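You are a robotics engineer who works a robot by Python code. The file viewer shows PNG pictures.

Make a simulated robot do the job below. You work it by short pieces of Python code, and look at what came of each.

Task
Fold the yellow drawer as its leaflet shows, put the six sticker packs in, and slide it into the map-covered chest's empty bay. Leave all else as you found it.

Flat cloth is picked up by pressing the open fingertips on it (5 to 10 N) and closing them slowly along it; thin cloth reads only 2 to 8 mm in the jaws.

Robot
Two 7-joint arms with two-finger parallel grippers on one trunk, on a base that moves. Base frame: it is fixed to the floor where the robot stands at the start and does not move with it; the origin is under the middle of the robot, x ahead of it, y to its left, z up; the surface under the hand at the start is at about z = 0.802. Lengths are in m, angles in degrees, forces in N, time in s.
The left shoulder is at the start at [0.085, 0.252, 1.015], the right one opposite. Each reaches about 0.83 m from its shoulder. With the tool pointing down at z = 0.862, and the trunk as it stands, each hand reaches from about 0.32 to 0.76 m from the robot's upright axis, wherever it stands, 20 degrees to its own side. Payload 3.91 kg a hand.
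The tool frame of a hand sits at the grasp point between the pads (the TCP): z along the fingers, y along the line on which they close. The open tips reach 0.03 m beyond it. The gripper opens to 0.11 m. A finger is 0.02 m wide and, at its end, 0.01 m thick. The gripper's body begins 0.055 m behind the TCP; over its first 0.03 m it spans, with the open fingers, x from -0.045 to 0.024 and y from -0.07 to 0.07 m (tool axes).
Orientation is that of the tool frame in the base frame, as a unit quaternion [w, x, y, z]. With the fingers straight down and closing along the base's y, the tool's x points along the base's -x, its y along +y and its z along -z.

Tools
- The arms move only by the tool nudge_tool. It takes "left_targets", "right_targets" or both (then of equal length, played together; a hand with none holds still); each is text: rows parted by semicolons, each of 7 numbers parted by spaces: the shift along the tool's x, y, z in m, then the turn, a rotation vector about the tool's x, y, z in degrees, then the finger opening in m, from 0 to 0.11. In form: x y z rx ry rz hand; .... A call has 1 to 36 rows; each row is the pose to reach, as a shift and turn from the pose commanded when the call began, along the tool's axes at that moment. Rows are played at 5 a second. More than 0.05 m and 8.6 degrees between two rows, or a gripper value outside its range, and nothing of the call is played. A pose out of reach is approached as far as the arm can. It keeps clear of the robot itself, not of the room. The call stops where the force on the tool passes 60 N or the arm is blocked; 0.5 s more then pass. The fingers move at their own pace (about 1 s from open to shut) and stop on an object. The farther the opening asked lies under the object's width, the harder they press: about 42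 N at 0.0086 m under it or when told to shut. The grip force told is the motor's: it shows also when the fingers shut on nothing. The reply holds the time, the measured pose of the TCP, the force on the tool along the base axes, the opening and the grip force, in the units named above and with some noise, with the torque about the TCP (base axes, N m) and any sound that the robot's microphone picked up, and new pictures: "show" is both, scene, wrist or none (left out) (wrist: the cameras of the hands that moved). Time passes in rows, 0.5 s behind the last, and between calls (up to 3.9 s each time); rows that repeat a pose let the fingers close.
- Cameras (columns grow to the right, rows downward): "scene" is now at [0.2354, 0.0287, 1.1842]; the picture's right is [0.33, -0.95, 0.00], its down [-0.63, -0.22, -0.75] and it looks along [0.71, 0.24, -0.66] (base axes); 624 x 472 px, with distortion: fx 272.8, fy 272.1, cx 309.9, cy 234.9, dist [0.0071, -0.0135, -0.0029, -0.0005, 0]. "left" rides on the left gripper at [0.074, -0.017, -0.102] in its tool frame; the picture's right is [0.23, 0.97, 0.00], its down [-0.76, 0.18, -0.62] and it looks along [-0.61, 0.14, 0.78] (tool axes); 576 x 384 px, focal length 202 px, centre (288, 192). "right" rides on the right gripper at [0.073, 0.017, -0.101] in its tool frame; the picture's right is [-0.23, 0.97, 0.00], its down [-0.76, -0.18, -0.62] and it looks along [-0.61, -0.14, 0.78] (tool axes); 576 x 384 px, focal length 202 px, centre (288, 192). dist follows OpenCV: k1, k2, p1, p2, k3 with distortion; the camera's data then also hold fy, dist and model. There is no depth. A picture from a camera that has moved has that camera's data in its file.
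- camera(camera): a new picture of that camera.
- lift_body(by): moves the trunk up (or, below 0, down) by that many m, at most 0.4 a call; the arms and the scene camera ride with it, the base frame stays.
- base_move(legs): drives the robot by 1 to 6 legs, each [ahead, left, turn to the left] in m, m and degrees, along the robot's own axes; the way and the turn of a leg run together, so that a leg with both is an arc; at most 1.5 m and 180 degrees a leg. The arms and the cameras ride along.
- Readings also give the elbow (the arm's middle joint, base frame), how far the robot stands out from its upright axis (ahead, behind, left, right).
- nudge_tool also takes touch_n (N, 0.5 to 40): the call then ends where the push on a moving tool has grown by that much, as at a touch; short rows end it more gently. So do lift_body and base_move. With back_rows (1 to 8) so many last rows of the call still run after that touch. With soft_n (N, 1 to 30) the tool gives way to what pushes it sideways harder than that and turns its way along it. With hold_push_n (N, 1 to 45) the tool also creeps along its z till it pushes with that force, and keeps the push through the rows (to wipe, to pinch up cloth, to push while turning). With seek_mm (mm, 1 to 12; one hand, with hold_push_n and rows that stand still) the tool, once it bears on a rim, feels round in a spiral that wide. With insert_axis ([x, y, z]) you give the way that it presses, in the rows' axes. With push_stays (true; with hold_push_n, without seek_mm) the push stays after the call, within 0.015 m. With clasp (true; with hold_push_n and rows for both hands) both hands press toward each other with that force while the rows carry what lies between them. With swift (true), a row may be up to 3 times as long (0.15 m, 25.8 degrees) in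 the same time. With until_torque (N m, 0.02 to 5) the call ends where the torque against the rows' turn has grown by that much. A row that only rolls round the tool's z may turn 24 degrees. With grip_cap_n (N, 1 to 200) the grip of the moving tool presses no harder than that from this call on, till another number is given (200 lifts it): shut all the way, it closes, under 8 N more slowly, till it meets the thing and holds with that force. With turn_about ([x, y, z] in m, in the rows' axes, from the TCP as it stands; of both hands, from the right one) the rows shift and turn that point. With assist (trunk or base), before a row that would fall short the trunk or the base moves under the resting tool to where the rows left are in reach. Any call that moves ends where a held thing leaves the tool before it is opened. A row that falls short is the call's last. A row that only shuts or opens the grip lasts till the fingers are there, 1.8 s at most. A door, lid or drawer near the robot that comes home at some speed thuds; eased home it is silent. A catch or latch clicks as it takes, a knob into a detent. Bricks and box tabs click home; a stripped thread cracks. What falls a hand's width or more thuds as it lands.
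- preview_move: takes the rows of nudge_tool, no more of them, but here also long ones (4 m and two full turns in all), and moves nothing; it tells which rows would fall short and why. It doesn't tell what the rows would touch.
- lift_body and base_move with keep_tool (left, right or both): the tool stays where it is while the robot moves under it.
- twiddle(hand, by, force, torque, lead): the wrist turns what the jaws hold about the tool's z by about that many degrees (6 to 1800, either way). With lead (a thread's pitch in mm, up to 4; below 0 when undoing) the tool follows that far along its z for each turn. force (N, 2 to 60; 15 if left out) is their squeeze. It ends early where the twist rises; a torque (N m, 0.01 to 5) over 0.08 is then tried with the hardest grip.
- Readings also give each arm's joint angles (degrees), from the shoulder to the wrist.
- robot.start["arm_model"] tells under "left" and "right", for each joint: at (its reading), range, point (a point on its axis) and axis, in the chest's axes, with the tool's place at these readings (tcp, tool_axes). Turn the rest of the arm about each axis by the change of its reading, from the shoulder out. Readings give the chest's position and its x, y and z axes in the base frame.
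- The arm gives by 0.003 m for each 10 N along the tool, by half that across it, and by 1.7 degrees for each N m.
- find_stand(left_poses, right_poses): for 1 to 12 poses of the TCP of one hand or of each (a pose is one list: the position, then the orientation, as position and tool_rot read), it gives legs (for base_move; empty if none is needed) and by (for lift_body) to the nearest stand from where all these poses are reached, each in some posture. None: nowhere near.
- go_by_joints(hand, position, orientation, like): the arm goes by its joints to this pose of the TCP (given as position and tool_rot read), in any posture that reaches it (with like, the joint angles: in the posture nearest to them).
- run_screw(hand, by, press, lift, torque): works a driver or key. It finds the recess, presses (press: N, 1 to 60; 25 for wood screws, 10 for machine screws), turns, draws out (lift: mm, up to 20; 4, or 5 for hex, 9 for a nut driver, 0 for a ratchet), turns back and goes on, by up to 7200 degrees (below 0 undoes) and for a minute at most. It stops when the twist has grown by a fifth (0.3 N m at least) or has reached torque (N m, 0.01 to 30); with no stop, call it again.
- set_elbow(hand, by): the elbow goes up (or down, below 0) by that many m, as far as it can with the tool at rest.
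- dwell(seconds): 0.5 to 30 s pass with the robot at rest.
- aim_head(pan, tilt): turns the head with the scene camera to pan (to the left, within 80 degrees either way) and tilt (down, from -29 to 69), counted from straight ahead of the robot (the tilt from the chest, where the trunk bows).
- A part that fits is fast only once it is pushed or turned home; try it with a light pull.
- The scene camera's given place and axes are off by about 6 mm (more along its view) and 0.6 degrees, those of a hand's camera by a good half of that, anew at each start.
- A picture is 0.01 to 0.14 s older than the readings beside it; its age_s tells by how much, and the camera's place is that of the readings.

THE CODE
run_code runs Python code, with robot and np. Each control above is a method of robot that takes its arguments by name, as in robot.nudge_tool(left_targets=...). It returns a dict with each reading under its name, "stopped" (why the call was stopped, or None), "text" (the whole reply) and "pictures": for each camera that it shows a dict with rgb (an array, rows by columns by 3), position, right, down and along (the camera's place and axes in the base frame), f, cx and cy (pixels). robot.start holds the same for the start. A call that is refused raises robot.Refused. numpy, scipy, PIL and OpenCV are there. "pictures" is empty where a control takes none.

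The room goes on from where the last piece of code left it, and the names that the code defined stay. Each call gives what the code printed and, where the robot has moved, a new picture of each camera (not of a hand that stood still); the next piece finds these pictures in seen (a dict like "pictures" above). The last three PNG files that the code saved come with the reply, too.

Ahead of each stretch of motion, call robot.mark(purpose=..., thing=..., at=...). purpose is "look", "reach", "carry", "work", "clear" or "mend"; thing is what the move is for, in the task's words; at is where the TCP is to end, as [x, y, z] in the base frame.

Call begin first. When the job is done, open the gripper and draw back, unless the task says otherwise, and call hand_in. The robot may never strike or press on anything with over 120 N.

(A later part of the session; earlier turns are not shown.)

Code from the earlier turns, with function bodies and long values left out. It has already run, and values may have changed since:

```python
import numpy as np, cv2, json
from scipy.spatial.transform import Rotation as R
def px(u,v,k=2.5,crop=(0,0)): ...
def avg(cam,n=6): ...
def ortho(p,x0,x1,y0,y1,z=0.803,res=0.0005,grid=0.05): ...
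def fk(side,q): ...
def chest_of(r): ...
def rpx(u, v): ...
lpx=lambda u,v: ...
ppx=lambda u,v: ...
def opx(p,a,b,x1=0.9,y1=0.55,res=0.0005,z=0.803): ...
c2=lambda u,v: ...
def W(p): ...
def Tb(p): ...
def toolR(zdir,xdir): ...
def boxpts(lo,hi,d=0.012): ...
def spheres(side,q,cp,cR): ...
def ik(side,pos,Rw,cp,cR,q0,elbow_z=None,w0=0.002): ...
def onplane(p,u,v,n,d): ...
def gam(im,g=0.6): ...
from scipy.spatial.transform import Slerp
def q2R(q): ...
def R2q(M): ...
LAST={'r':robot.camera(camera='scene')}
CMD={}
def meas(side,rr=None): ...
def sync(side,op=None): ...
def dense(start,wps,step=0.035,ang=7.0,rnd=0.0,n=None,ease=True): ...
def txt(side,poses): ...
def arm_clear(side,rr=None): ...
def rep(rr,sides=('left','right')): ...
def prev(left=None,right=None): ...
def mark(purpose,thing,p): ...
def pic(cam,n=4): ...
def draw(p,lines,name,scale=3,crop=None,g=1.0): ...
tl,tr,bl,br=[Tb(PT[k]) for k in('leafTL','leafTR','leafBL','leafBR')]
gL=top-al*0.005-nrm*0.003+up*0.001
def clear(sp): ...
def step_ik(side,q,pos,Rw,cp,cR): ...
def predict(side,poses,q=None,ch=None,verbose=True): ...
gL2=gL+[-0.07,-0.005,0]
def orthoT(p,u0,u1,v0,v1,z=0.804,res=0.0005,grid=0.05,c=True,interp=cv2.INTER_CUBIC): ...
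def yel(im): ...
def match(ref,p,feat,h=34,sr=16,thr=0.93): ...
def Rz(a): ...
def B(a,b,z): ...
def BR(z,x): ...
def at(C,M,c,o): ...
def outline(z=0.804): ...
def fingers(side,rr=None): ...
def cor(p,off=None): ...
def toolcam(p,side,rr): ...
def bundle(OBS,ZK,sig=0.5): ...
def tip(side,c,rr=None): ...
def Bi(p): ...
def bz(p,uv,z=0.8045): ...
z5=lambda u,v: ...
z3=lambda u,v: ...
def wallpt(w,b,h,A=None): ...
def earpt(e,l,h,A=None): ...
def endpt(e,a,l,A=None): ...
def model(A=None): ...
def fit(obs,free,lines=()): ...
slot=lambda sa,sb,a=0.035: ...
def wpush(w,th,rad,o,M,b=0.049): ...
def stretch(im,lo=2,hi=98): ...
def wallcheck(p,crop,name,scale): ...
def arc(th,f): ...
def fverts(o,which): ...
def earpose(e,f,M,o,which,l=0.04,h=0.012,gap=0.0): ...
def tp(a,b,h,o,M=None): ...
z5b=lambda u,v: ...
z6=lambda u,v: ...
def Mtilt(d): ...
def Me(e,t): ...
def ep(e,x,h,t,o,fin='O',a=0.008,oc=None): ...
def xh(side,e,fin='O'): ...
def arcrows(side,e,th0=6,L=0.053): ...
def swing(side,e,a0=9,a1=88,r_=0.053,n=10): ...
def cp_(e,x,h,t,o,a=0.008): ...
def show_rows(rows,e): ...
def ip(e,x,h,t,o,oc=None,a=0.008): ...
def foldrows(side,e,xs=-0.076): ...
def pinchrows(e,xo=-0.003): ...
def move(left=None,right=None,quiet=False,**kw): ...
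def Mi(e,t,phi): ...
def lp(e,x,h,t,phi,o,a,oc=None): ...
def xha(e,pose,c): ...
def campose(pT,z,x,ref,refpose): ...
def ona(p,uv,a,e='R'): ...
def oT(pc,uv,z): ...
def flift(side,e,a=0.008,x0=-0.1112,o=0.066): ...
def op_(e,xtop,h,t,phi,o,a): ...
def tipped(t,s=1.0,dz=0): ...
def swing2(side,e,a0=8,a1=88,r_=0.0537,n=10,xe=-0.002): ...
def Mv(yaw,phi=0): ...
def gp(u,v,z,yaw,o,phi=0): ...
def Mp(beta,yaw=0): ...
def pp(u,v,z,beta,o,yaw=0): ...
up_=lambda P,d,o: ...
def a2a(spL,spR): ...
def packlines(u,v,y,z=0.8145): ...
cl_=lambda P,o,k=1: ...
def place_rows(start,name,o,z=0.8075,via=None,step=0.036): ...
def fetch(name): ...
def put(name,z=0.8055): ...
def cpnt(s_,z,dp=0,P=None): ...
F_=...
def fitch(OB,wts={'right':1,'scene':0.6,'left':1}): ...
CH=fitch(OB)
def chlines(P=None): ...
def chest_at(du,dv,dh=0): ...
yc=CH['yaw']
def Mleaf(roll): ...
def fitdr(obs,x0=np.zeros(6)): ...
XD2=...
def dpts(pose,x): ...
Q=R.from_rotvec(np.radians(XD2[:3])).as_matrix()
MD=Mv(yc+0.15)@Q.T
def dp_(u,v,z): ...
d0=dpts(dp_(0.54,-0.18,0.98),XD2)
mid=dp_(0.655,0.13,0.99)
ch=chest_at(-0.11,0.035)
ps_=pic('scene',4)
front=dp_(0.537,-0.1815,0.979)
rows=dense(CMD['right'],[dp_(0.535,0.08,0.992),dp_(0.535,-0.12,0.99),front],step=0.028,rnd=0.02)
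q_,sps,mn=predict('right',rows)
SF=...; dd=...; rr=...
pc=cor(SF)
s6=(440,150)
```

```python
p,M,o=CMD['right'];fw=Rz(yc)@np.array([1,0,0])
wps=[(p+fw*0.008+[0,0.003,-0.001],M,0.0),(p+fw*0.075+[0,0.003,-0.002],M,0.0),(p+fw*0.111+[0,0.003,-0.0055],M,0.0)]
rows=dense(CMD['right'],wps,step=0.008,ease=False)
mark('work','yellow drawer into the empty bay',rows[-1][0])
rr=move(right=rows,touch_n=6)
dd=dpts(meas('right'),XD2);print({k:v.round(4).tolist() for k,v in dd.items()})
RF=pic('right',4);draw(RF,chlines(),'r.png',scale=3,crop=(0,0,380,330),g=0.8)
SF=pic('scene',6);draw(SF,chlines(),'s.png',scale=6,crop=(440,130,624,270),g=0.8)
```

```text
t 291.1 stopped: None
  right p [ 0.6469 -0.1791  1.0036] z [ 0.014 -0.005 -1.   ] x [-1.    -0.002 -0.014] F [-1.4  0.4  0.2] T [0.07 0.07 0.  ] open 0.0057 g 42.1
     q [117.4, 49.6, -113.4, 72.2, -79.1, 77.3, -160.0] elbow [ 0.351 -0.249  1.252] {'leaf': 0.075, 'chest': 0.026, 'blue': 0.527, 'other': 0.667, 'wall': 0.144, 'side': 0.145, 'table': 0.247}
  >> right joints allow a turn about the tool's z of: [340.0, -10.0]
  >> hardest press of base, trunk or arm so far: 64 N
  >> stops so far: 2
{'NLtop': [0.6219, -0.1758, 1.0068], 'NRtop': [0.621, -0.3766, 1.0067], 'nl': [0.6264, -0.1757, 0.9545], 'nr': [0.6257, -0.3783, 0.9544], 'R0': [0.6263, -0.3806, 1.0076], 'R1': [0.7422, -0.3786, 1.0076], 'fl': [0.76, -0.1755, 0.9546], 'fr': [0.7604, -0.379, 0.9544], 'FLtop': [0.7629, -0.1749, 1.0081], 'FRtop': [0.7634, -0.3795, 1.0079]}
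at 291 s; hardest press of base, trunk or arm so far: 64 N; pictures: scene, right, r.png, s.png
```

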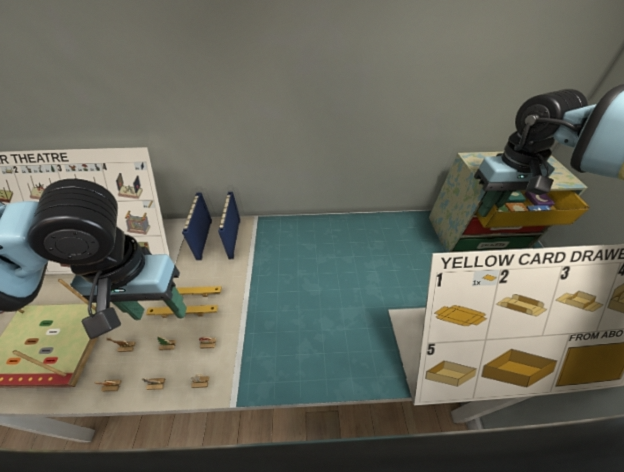

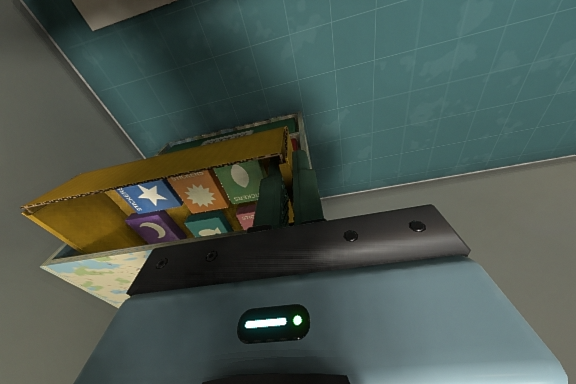

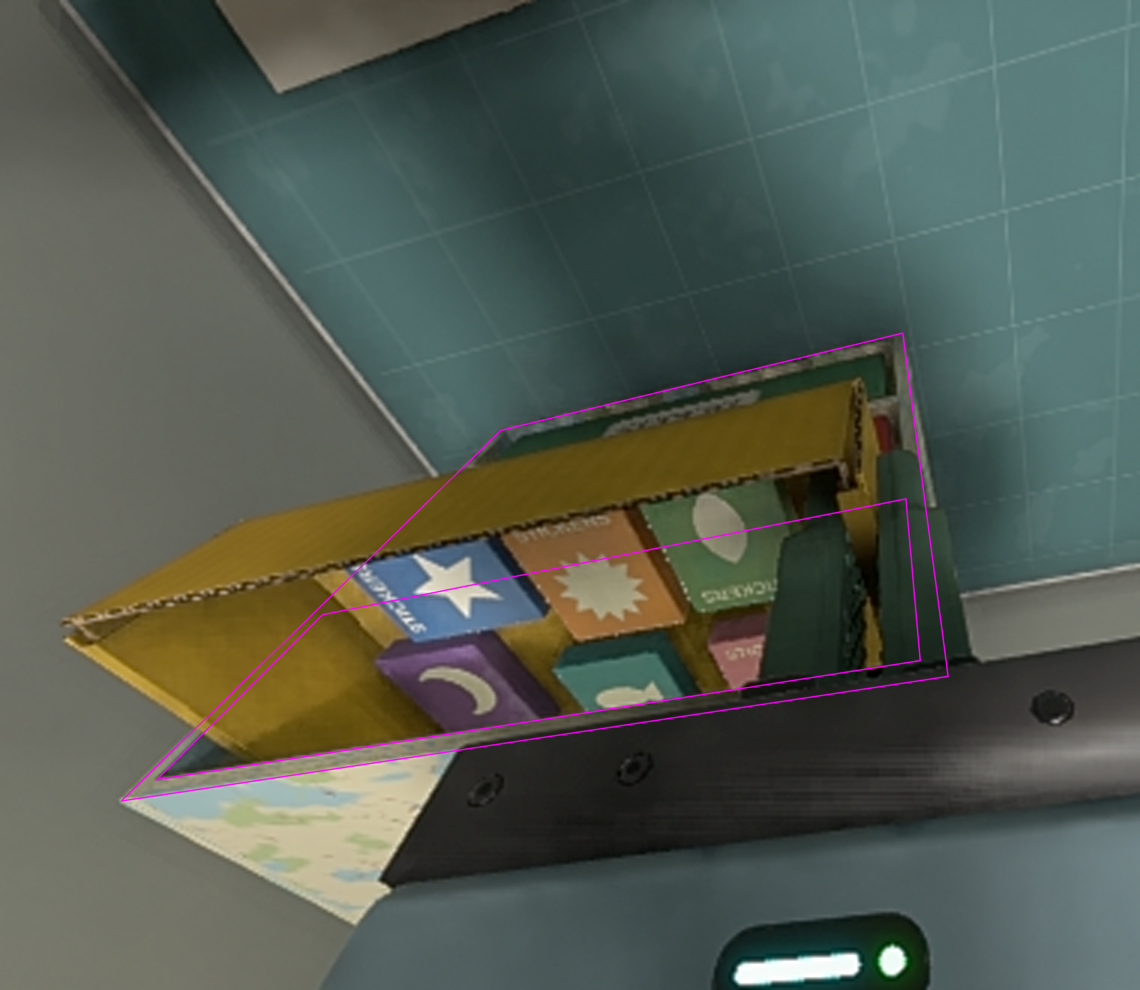

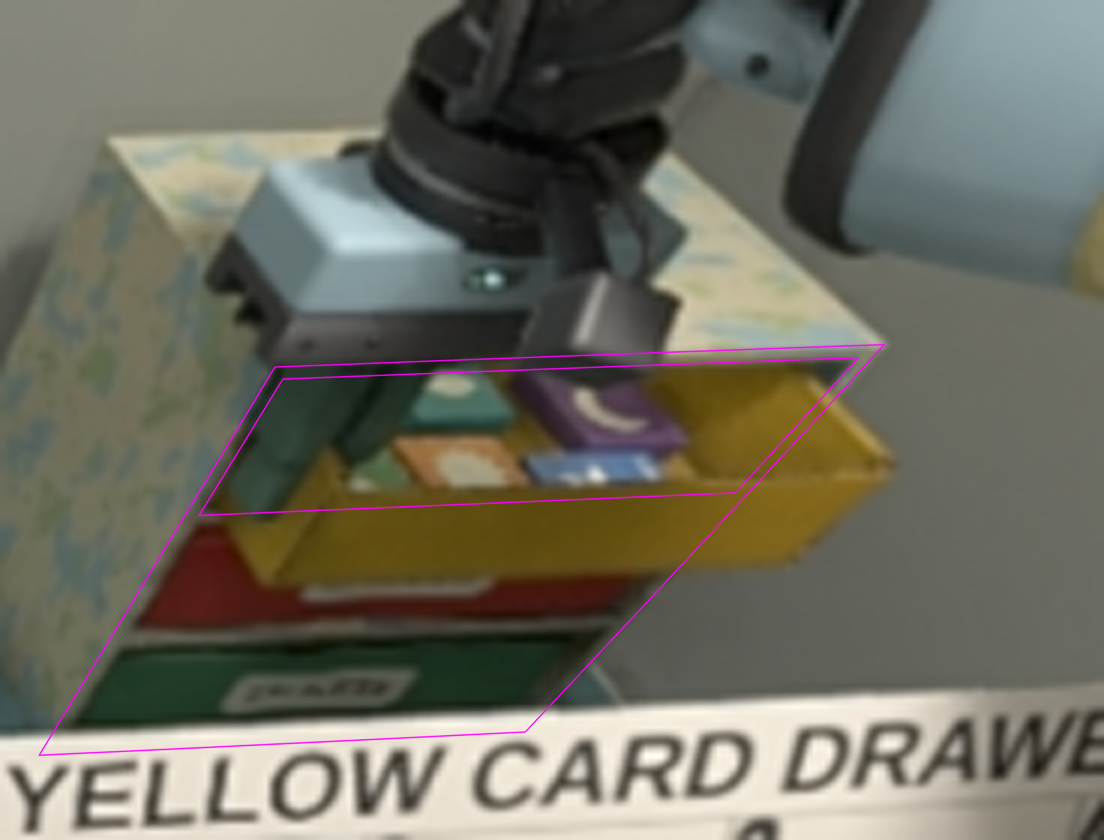

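```python
def fp(u,v,z,phi,o): return at([u,v,z],Mv(yc,phi),(-0.01,0,0.03),o)
sync('right',0.0);s=CMD['right']
r1=[up_(s,0.0,0.018),(s[0]+[-0.001,0,0.004],s[1],0.02)]
st=fp(0.613,-0.252,0.985,11,0.085)
wps=[(s[0]+[-0.004,0,0.046],s[1],0.02),fp(0.625,-0.215,1.026,6,0.055),fp(0.610,-0.248,1.018,9,0.085),st]
rows=r1+dense(r1[-1],wps,step=0.018,rnd=0.005)
for p,M,o in rows: print((p+M@[-0.01,0,0.03]).round(4),round(o,3))
pushrows=dense(st,[fp(0.63,-0.252,0.978,13,0.085),fp(0.6705,-0.2518,0.976,15,0.085)],step=0.008,ease=False)
q_,_,_=predict('right',rows);predict('right',pushrows,q=q_);prev(right=rows+pushrows)
```

```text
[ 0.6573 -0.1792  0.9737] 0.018
[ 0.6563 -0.1792  0.9777] 0.02
[ 0.6557 -0.1792  0.9862] 0.02
[ 0.6545 -0.1792  1.0032] 0.02
[ 0.652  -0.1808  1.0182] 0.02
[ 0.643  -0.1923  1.022 ] 0.033
[ 0.6329 -0.205   1.0242] 0.045
[ 0.6237 -0.2183  1.025 ] 0.058
[ 0.6168 -0.233   1.0216] 0.071
[ 0.611  -0.2464  1.0166] 0.085
[ 0.6115 -0.25    1.0016] 0.085
[ 0.6125 -0.2514  0.99  ] 0.085
[ 0.613 -0.252  0.985] 0.085
pred right [ 122.   68. -115.   88.  -87.   70. -162.] elbow [ 0.263 -0.316  1.247] err 0.0001 {'leaf': 0.019, 'chest': 0.026, 'blue': 0.527, 'other': 0.667, 'wall': 0.144, 'side': 0.082, 'table': 0.247}
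pred right [ 118.   60. -114.   76.  -85.   64. -166.] elbow [ 0.303 -0.293  1.244] err 0.0001 {'leaf': 0.018, 'chest': 0.028, 'blue': 0.598, 'other': 0.742, 'wall': 0.159, 'side': 0.084, 'table': 0.245}
every row is in reach
at 291 s; hardest press of base, trunk or arm so far: 64 N; pictures: scene
```

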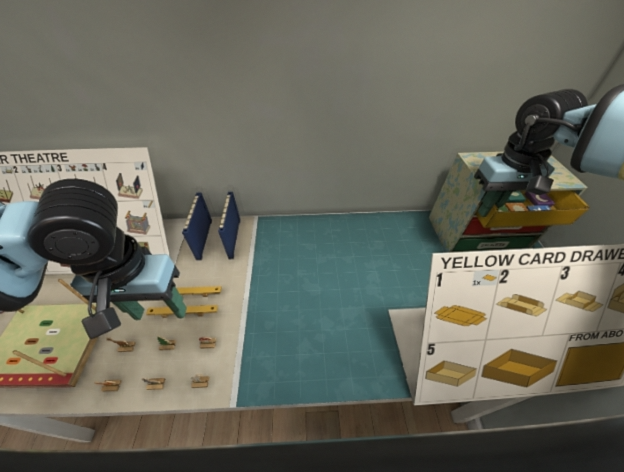

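```python
mark('reach','yellow drawer front',st[0])
rr=move(right=rows);print(CMD['right'][0]-meas('right')[0])
RF=pic('right',4);draw(RF,chlines(),'r.png',scale=3,crop=(60,60,460,330),g=0.8)
SF=pic('scene',6);draw(SF,chlines(),'s.png',scale=6,crop=(440,130,624,270),g=0.8)
```

```text
t 294.4 stopped: None
  right p [ 0.5972 -0.2514  1.012 ] z [ 0.187  0.002 -0.982] x [-0.982 -0.012 -0.187] F [-0.  -0.5 -0.4] T [0.   0.03 0.02] open 0.0856 g 0.1
     q [123.9, 68.3, -115.6, 88.2, -86.9, 70.0, -161.9] elbow [ 0.267 -0.317  1.248] {'leaf': 0.018, 'chest': 0.065, 'blue': 0.604, 'other': 0.751, 'wall': 0.209, 'side': 0.082, 'table': 0.255}
  >> right joints allow a turn about the tool's z of: [330.0, -10.0]
  >> hardest press of base, trunk or arm so far: 64 N
  >> stops so far: 2
[ 0.0003 -0.0007  0.0005]
at 294 s; hardest press of base, trunk or arm so far: 64 N; pictures: scene, right, r.png, s.png
```

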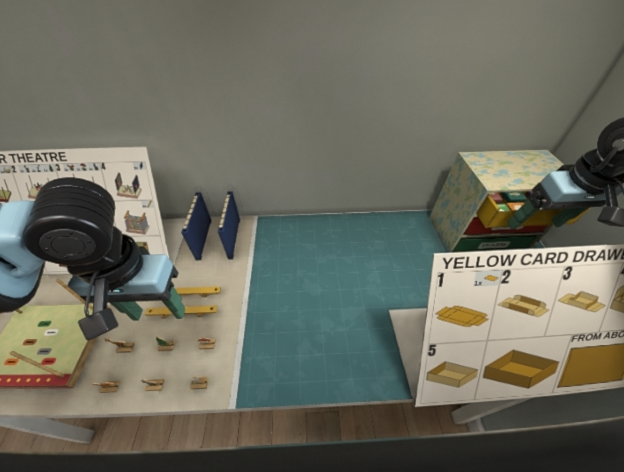

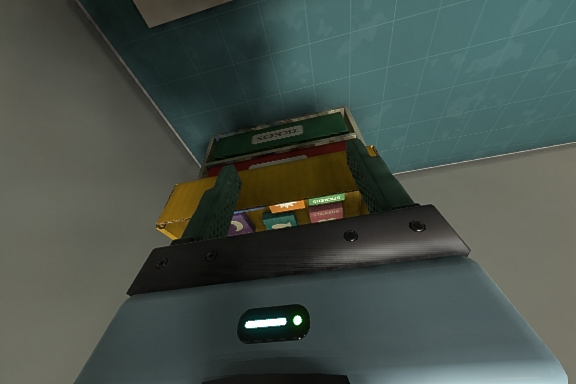

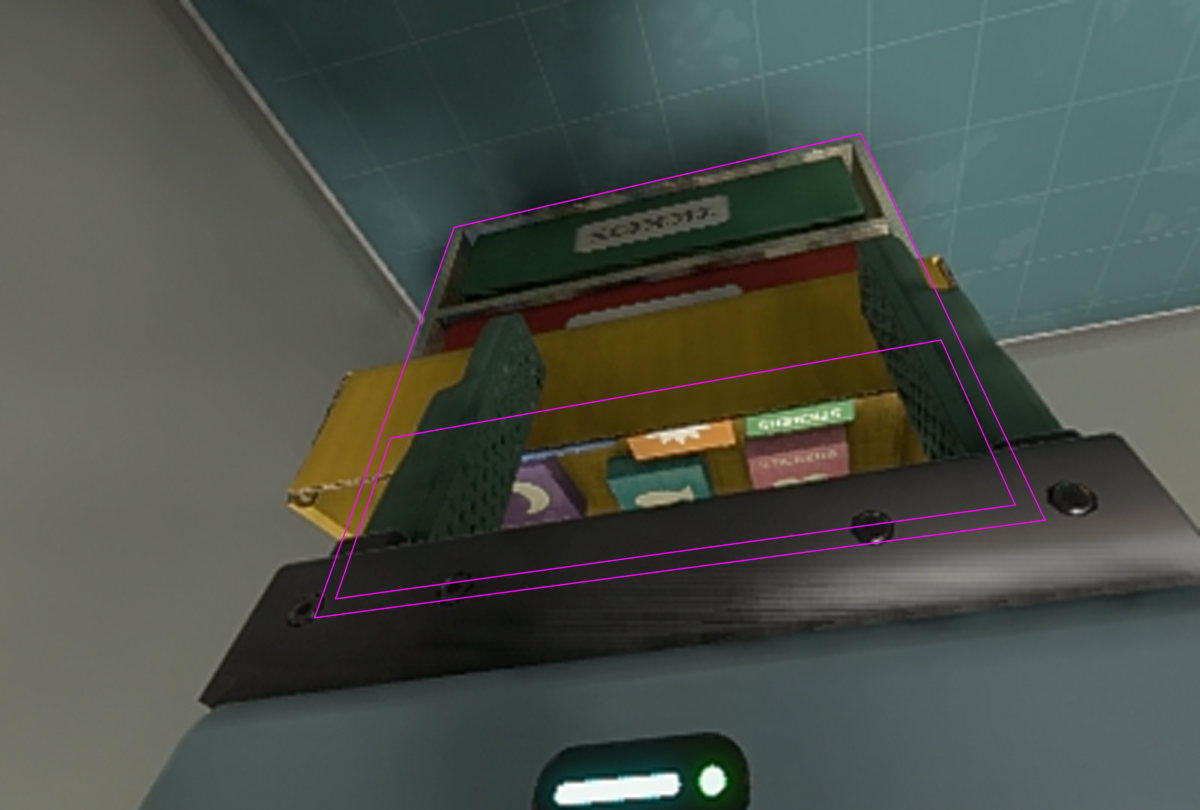

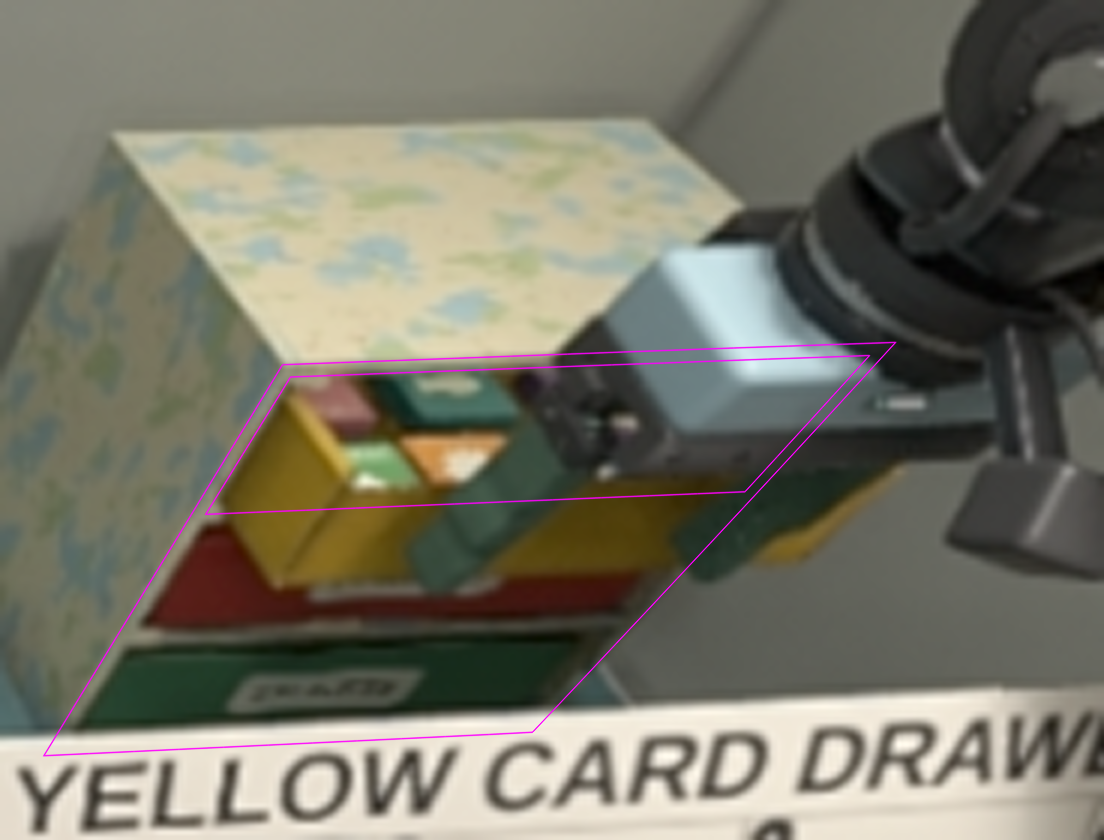

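```python
pushrows=dense(st,[fp(0.63,-0.252,0.978,13,0.085),fp(0.672,-0.2518,0.976,15,0.085)],step=0.006,ease=False)
mark('work','yellow drawer into the empty bay',pushrows[-1][0])
rr=move(right=pushrows,touch_n=3)
p,M=meas('right');print('tip',p+M@[-0.01,0,0.03])
RF=pic('right',6);draw(RF,chlines(),'r.png',scale=3,crop=(60,30,460,300),g=0.7)
SF=pic('scene',6);draw(SF,chlines(),'s.png',scale=6,crop=(440,130,624,270),g=0.8)
```

```text
(synced right, off 0.0392, F 0.5)
t 296.1 stopped: stopped in row 5 (right hand): the force on the tool changed by as much as was asked; the commanded pose now lies on the row's line, as far along as the tool got
  right p [ 0.6156 -0.2523  1.0058] z [ 0.225 -0.002 -0.974] x [-0.974 -0.012 -0.224] F [-0.4 -0.1 -0.2] T [ 0.03 -0.    0.01] open 0.0856 g 0.0
     q [121.7, 66.3, -114.8, 85.1, -87.2, 66.9, -162.7] elbow [ 0.275 -0.312  1.244] {'leaf': 0.02, 'chest': 0.05, 'blue': 0.601, 'other': 0.748, 'wall': 0.194, 'side': 0.088, 'table': 0.248}
  >> right joints allow a turn about the tool's z of: [330.0, -10.0]
  >> hardest press of base, trunk or arm so far: 64 N
  >> stops so far: 2
  >> stopped in row 5 (right hand): the force on the tool changed by as much as was asked; the commanded pose now lies on the row's line, as far along as the tool got
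tip [ 0.632  -0.2522  0.9788]
at 296 s; hardest press of base, trunk or arm so far: 64 N; pictures: scene, right, r.png, s.png
```

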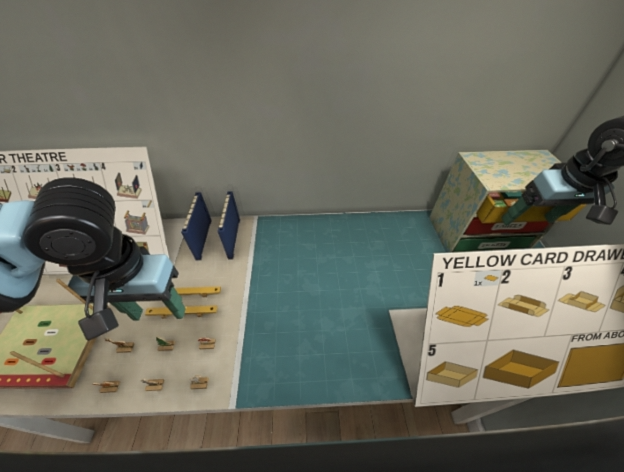

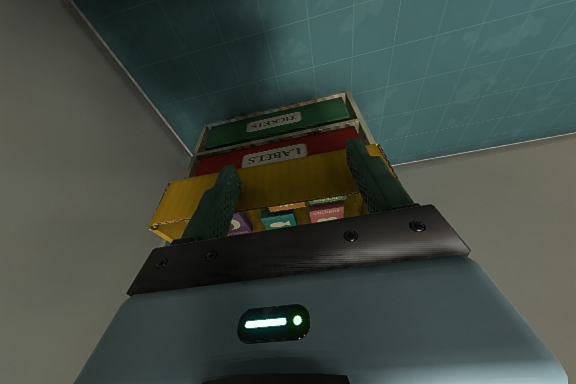

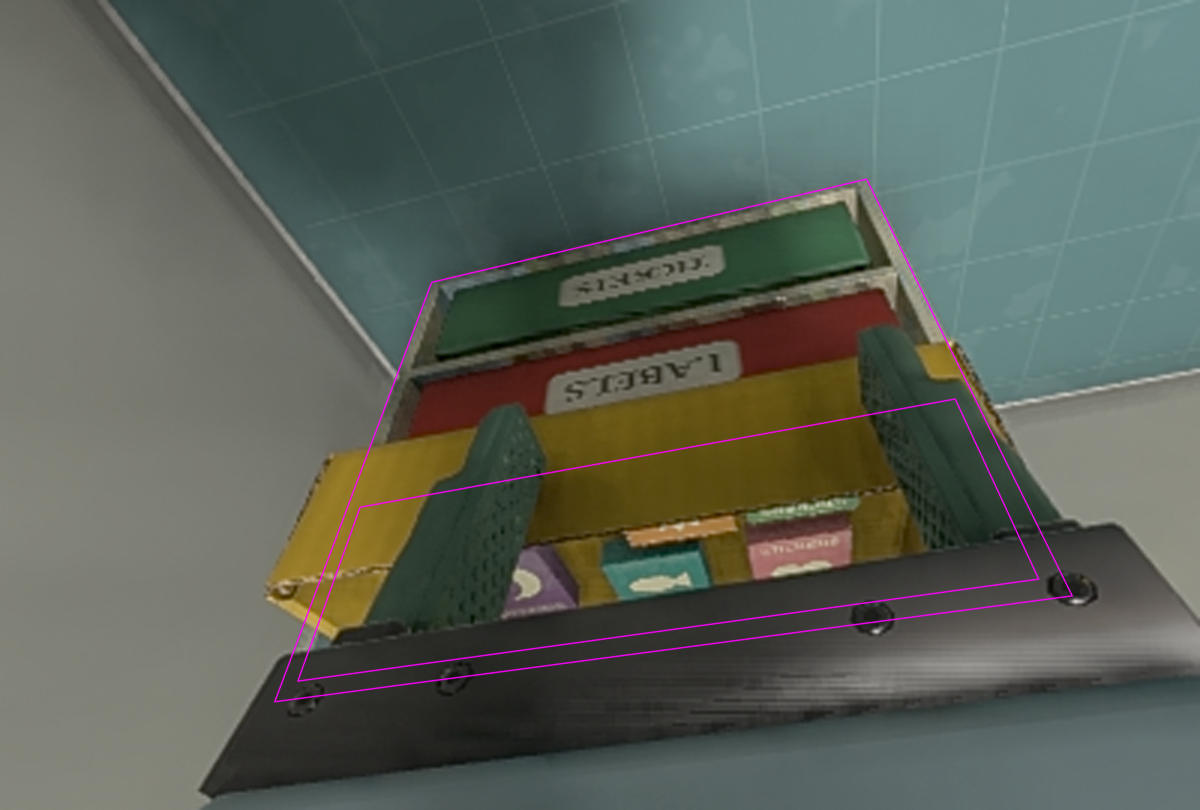

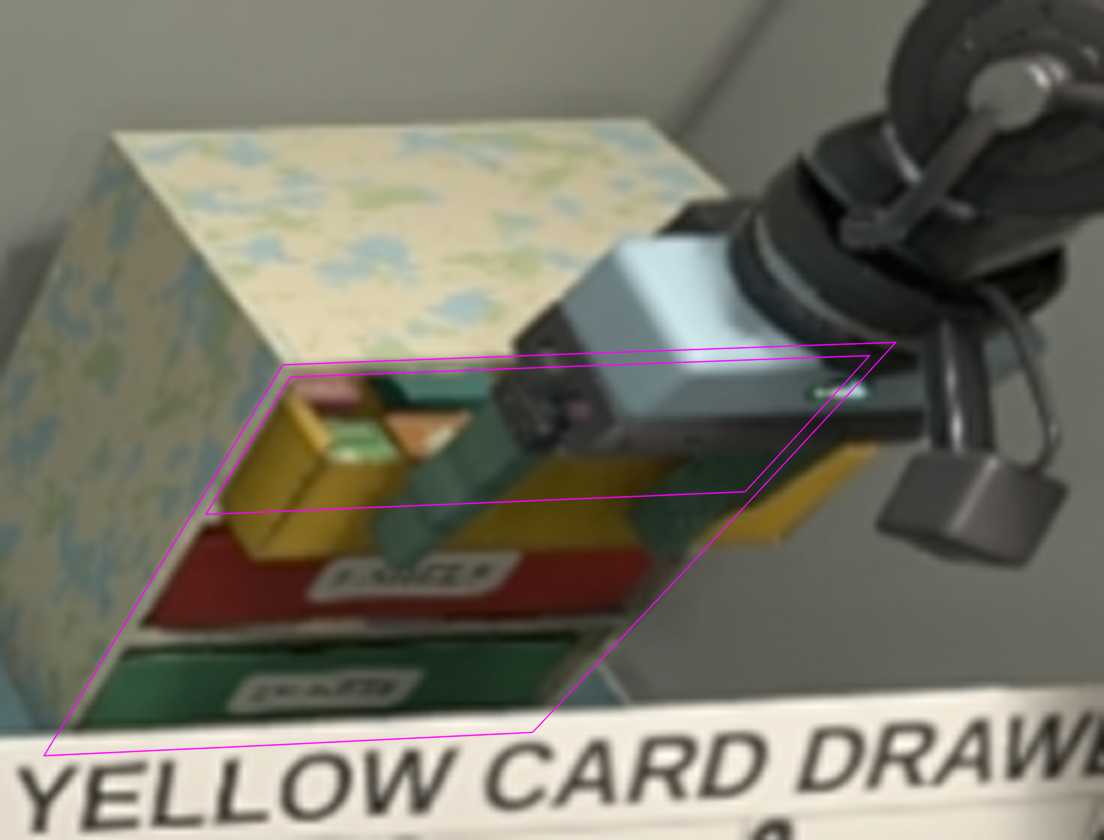

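```python
pushrows=dense(CMD['right'],[fp(0.672,-0.2518,0.9785,15,0.085)],step=0.006,ease=False)
rr=move(right=pushrows,touch_n=6)
p,M=meas('right');print('tip',p+M@[-0.01,0,0.03])
RF=pic('right',6);draw(RF,chlines(),'r.png',scale=3,crop=(60,0,460,270),g=0.7)
SF=pic('scene',6);draw(SF,chlines(),'s.png',scale=6,crop=(440,130,624,270),g=0.8)
```

```text
t 298.1 stopped: None
  right p [ 0.6534 -0.2529  1.0045] z [ 0.26   0.006 -0.966] x [-0.966 -0.002 -0.26 ] F [-4.  -0.3 -0.8] T [-0.    0.12 -0.2 ] open 0.0856 g 0.1
     q [118.4, 60.7, -112.9, 76.0, -84.9, 64.2, -165.9] elbow [ 0.304 -0.293  1.242] {'leaf': 0.05, 'chest': 0.029, 'blue': 0.597, 'other': 0.741, 'wall': 0.158, 'side': 0.106, 'table': 0.246}
  >> right joints allow a turn about the tool's z of: [340.0, 0.0]
  >> hardest press of base, trunk or arm so far: 64 N
  >> stops so far: 2
tip [ 0.6709 -0.2527  0.9781]
at 298 s; hardest press of base, trunk or arm so far: 64 N; pictures: scene, right, r.png, s.png
```

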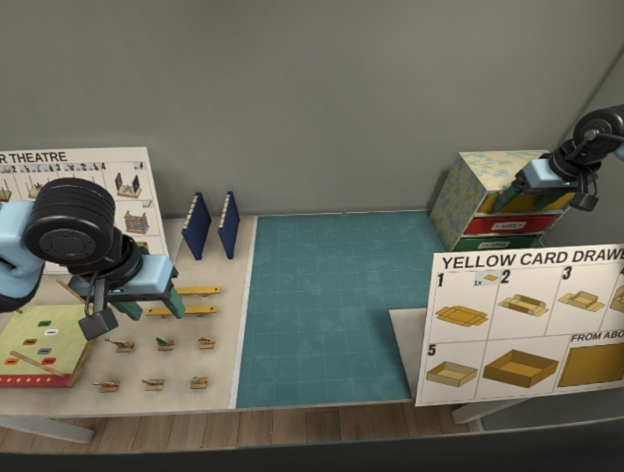

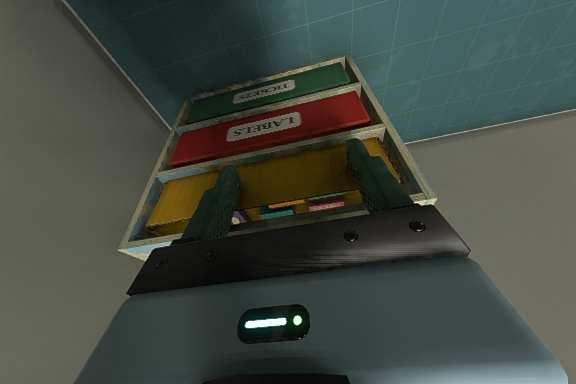

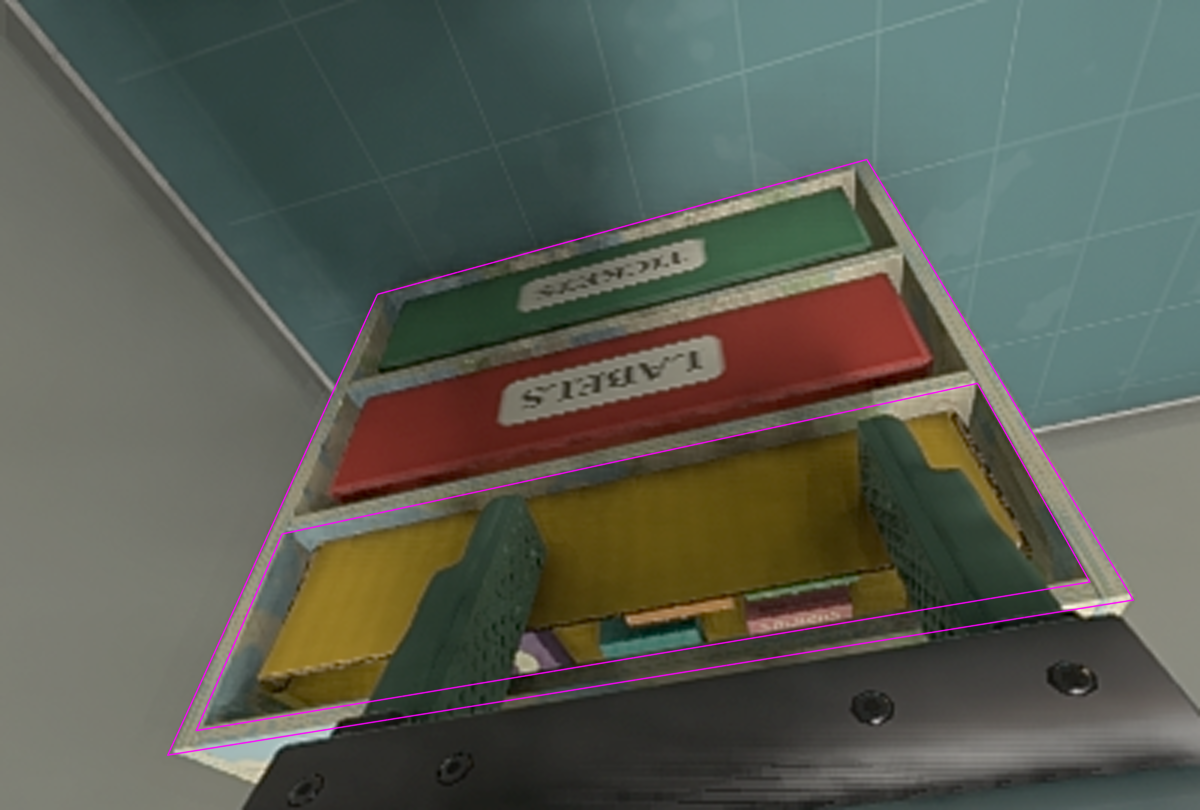

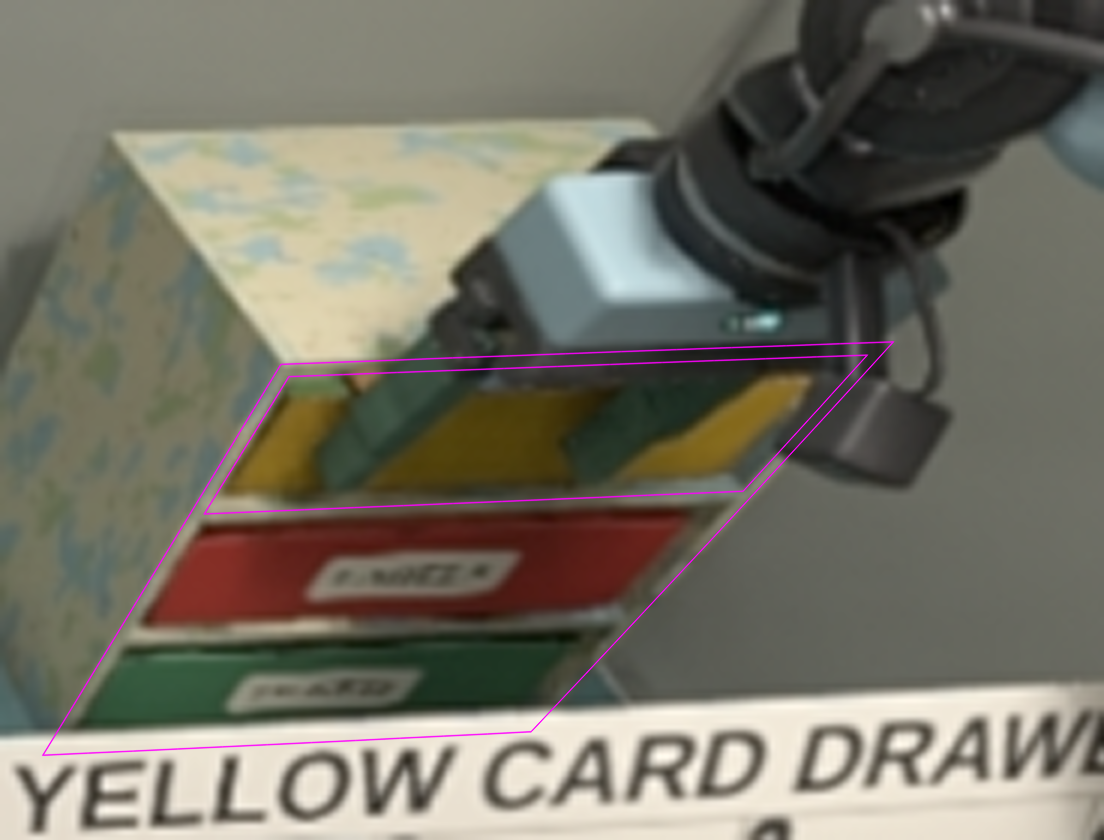

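```python
sync('right',0.085);s=CMD['right'];Ml=Mleaf(20)
pre=(gL2-Ml[:,2]*0.056,Ml,0.034)
sl=Slerp([0,1],R.from_matrix([s[1],Ml]))
wps=[(s[0]+[-0.016,0,0.004],s[1],0.085),(s[0]+[-0.026,0.004,0.055],sl(0.1).as_matrix(),0.08),(np.array([0.59,-0.225,1.11]),sl(0.55).as_matrix(),0.055),(pre[0]+[0.022,-0.004,0.008],sl(0.92).as_matrix(),0.036),pre]
rows=dense(s,wps,step=0.025,ang=7.5,rnd=0.008)
q_,sps,mn=predict('right',rows)
for i,(p,M,o) in enumerate(rows): print((p+M@[0,0,0.03]).round(3),{k:v for k,v in clear(sps[i]).items() if k in('leaf','chest','side')})
predict('right',dense(pre,[(gL2,Ml,0.034),(gL,Ml,0.0)]),q=q_)
prev(right=rows+[(gL2,Ml,0.03),(gL,Ml,0.0)])
print(tl,tr,bl,br)
LN=lambda d:[[np.array(c)+d for c in(tl,tr,br,bl,tl)]]
draw(SF,LN(np.array([-0.071,-0.003,0])),'s.png',scale=3,crop=(330,200,624,440),g=0.9)
```

```text
pred right [ 132.   62. -118.   76.  -51.  111.  -70.] elbow [ 0.285 -0.298  1.277] err 0.0001 {'leaf': 0.041, 'chest': 0.038, 'blue': 0.601, 'other': 0.732, 'wall': 0.154, 'side': 0.097, 'table': 0.251}
[ 0.651 -0.253  0.979] {'leaf': 0.041, 'chest': 0.038, 'side': 0.099}
[ 0.641 -0.252  0.998] {'leaf': 0.049, 'chest': 0.057, 'side': 0.097}
[ 0.635 -0.25   1.02 ] {'leaf': 0.069, 'chest': 0.078, 'side': 0.099}
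[ 0.628 -0.248  1.034] {'leaf': 0.086, 'chest': 0.09, 'side': 0.103}
[ 0.621 -0.244  1.041] {'leaf': 0.1, 'chest': 0.096, 'side': 0.108}
[ 0.613 -0.241  1.049] {'leaf': 0.113, 'chest': 0.102, 'side': 0.113}
[ 0.606 -0.237  1.056] {'leaf': 0.123, 'chest': 0.107, 'side': 0.118}
[ 0.599 -0.233  1.064] {'leaf': 0.125, 'chest': 0.112, 'side': 0.124}
[ 0.591 -0.229  1.072] {'leaf': 0.128, 'chest': 0.116, 'side': 0.128}
[ 0.584 -0.225  1.079] {'leaf': 0.13, 'chest': 0.12, 'side': 0.132}
[ 0.572 -0.221  1.083] {'leaf': 0.127, 'chest': 0.121, 'side': 0.132}
[ 0.559 -0.217  1.085] {'leaf': 0.123, 'chest': 0.121, 'side': 0.13}
[ 0.547 -0.213  1.088] {'leaf': 0.119, 'chest': 0.12, 'side': 0.126}
[ 0.534 -0.209  1.09 ] {'leaf': 0.115, 'chest': 0.12, 'side': 0.122}
[ 0.521 -0.205  1.093] {'leaf': 0.113, 'chest': 0.122, 'side': 0.117}
[ 0.507 -0.2    1.094] {'leaf': 0.107, 'chest': 0.123, 'side': 0.11}
[ 0.495 -0.197  1.09 ] {'leaf': 0.096, 'chest': 0.122, 'side': 0.103}
[ 0.489 -0.195  1.088] {'leaf': 0.091, 'chest': 0.123, 'side': 0.1}
pred right [ 124.   54. -119.   67.  -49.  105.  -74.] elbow [ 0.331 -0.268  1.265] err 0.0 {'leaf': 0.046, 'chest': 0.061, 'blue': 0.577, 'other': 0.703, 'wall': 0.154, 'side': 0.089, 'table': 0.271}
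every row is in reach
[0.5474 0.0349 1.0658] [ 0.5481 -0.3877  1.0652] [0.3965 0.034  0.8043] [ 0.3971 -0.3882  0.8039]
at 298 s; hardest press of base, trunk or arm so far: 64 N; pictures: scene, s.png
```

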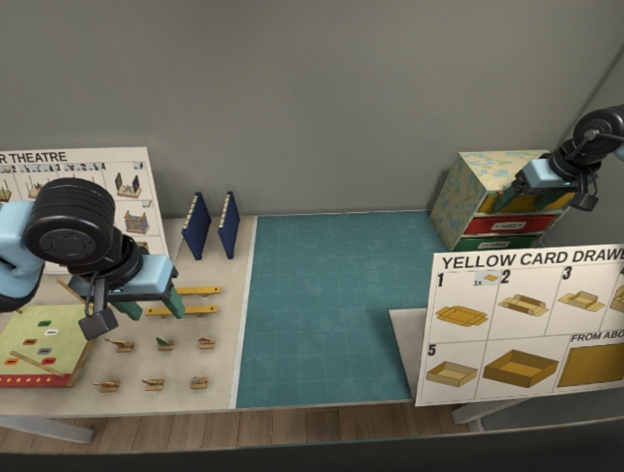

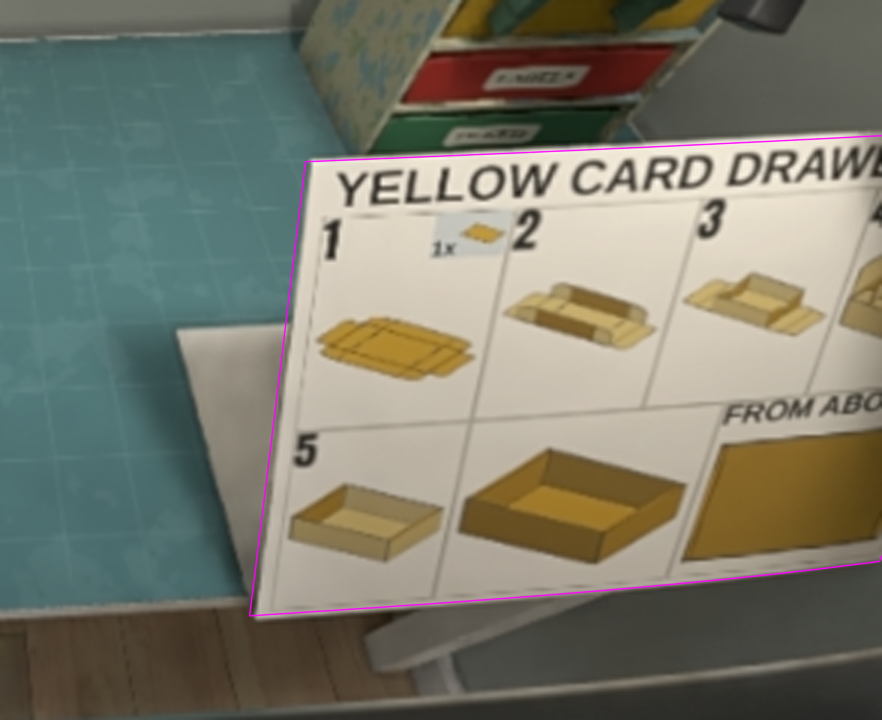

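```python
mark('reach','leaflet (put back)',gL2)
rr=move(right=rows);print(CMD['right'][0]-meas('right')[0])
RL=pic('right',4);draw(RL,LN(np.array([-0.071,-0.005,0]))+fingers('right'),'r.png',scale=2,g=0.8)
SF=pic('scene',8);draw(SF,[],'s.png',scale=6,crop=(440,130,624,270),g=0.8)
```

```text
t 302.4 stopped: None
  right p [ 0.5047 -0.2058  1.1106] z [-0.467  0.339 -0.817] x [0.168 0.941 0.295] F [1.  0.2 0. ] T [-0.01  0.    0.02] open 0.0341 g 0.1
     q [130.1, 62.5, -116.4, 76.5, -51.6, 110.6, -69.2] elbow [ 0.287 -0.298  1.276] {'leaf': 0.09, 'chest': 0.122, 'blue': 0.622, 'other': 0.743, 'wall': 0.198, 'side': 0.099, 'table': 0.316}
  >> right joints allow a turn about the tool's z of: [250.0, -100.0]
  >> hardest press of base, trunk or arm so far: 64 N
  >> stops so far: 2
[-0.0015  0.0003  0.0021]
at 302 s; hardest press of base, trunk or arm so far: 64 N; pictures: scene, right, r.png, s.png
```

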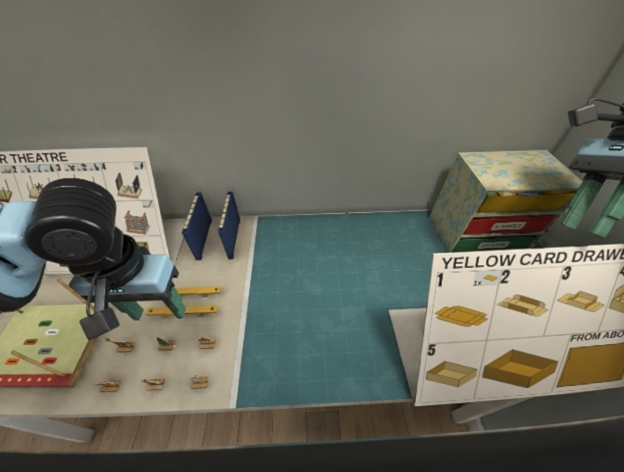

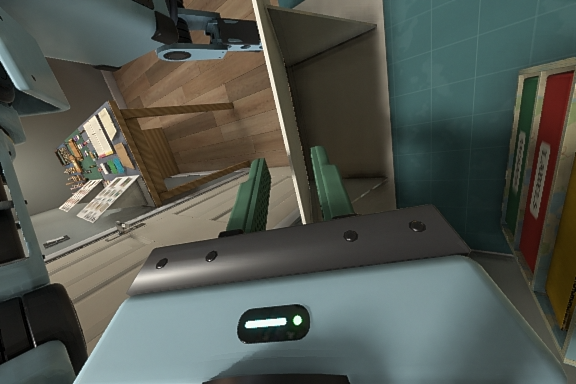

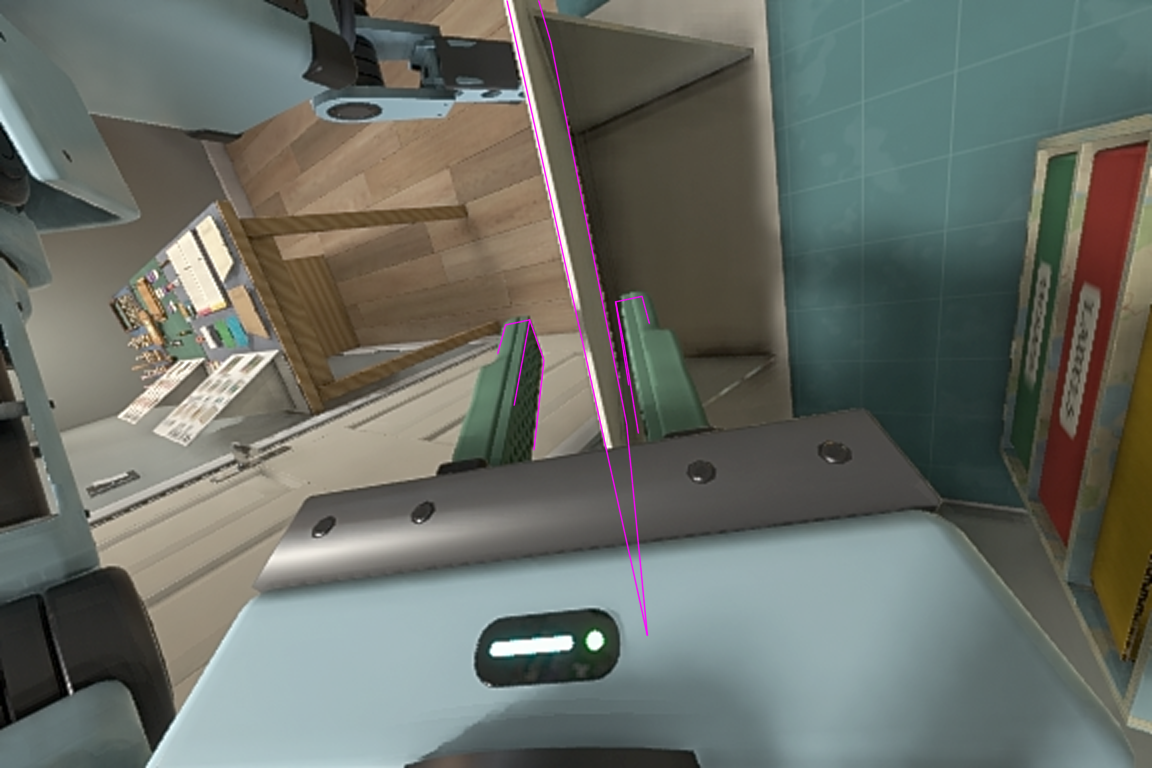

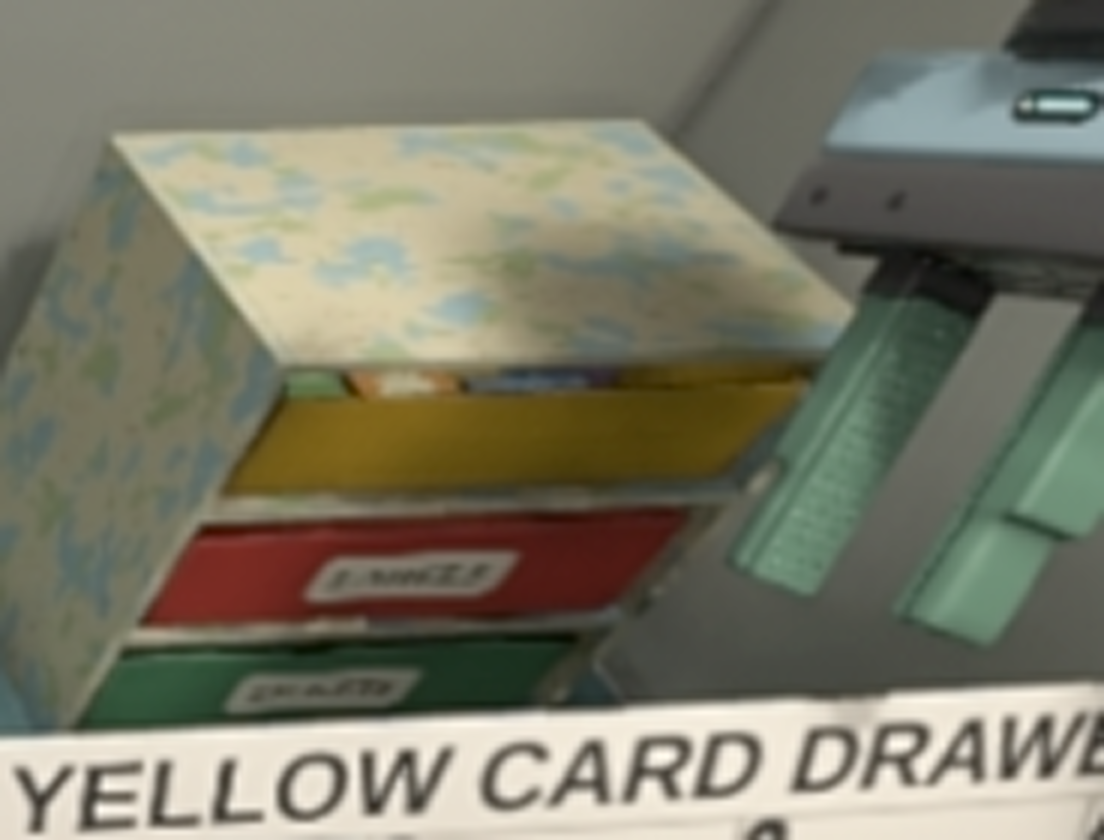

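```python
sync('right',0.034);n_=np.array([0.866,0,-0.5])
g2=(gL2+n_*0.002,Ml,0.03)
rows=dense(CMD['right'],[g2],step=0.018)+cl_(g2,0.0,2)
rr=move(right=rows)
if 0.001<rr['right_opening']<0.008:
    sync('right',0.0);p,M,o=CMD['right'];d=np.array([0.071,0.005,0])
    rows=dense(CMD['right'],[(p+d*0.06+[0,0,0.003],M,0.0),(p+d*0.94+[0,0,0.003],M,0.0),(p+d+[0,0,0.0003],M,0.0)],step=0.011)
    mark('carry','leaflet (put back)',rows[-1][0])
    rr=move(right=rows)
    SF=pic('scene',4);draw(SF,LN(np.zeros(3)),'s.png',scale=3,crop=(330,170,624,410),g=0.9)
```

```text
t 304.6 stopped: None
  right p [ 0.4782 -0.1859  1.0668] z [-0.47   0.343 -0.813] x [0.168 0.939 0.299] F [-0.6  0.1  0.7] T [0.01 0.09 0.07] open 0.0026 g 41.9
     q [128.2, 66.6, -118.8, 86.5, -52.5, 103.2, -66.6] elbow [ 0.269 -0.314  1.262] {'leaf': 0.039, 'chest': 0.107, 'blue': 0.591, 'other': 0.726, 'wall': 0.223, 'side': 0.087, 'table': 0.272}
  >> left_mean force: [-0.08, 0.17, -0.05]
  >> right_mean force: [-0.55, -0.08, 0.82]
  >> right joints allow a turn about the tool's z of: [240.0, -110.0]
  >> hardest press of base, trunk or arm so far: 64 N
  >> stops so far: 2
t 306.7 stopped: None
  right p [ 0.5508 -0.1815  1.0672] z [-0.47   0.343 -0.813] x [0.17  0.939 0.299] F [ 0.5  0.6 -0.9] T [-0.02 -0.07  0.02] open 0.0026 g 42.2
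     q [122.2, 52.8, -117.5, 65.6, -49.7, 105.6, -74.2] elbow [ 0.333 -0.266  1.265] {'leaf': 0.078, 'chest': 0.061, 'blue': 0.577, 'other': 0.701, 'wall': 0.15, 'side': 0.132, 'table': 0.273}
  >> right joints allow a turn about the tool's z of: [250.0, -100.0]
  >> hardest press of base, trunk or arm so far: 64 N
  >> stops so far: 2
at 307 s; hardest press of base, trunk or arm so far: 64 N; pictures: scene, right, s.png
```

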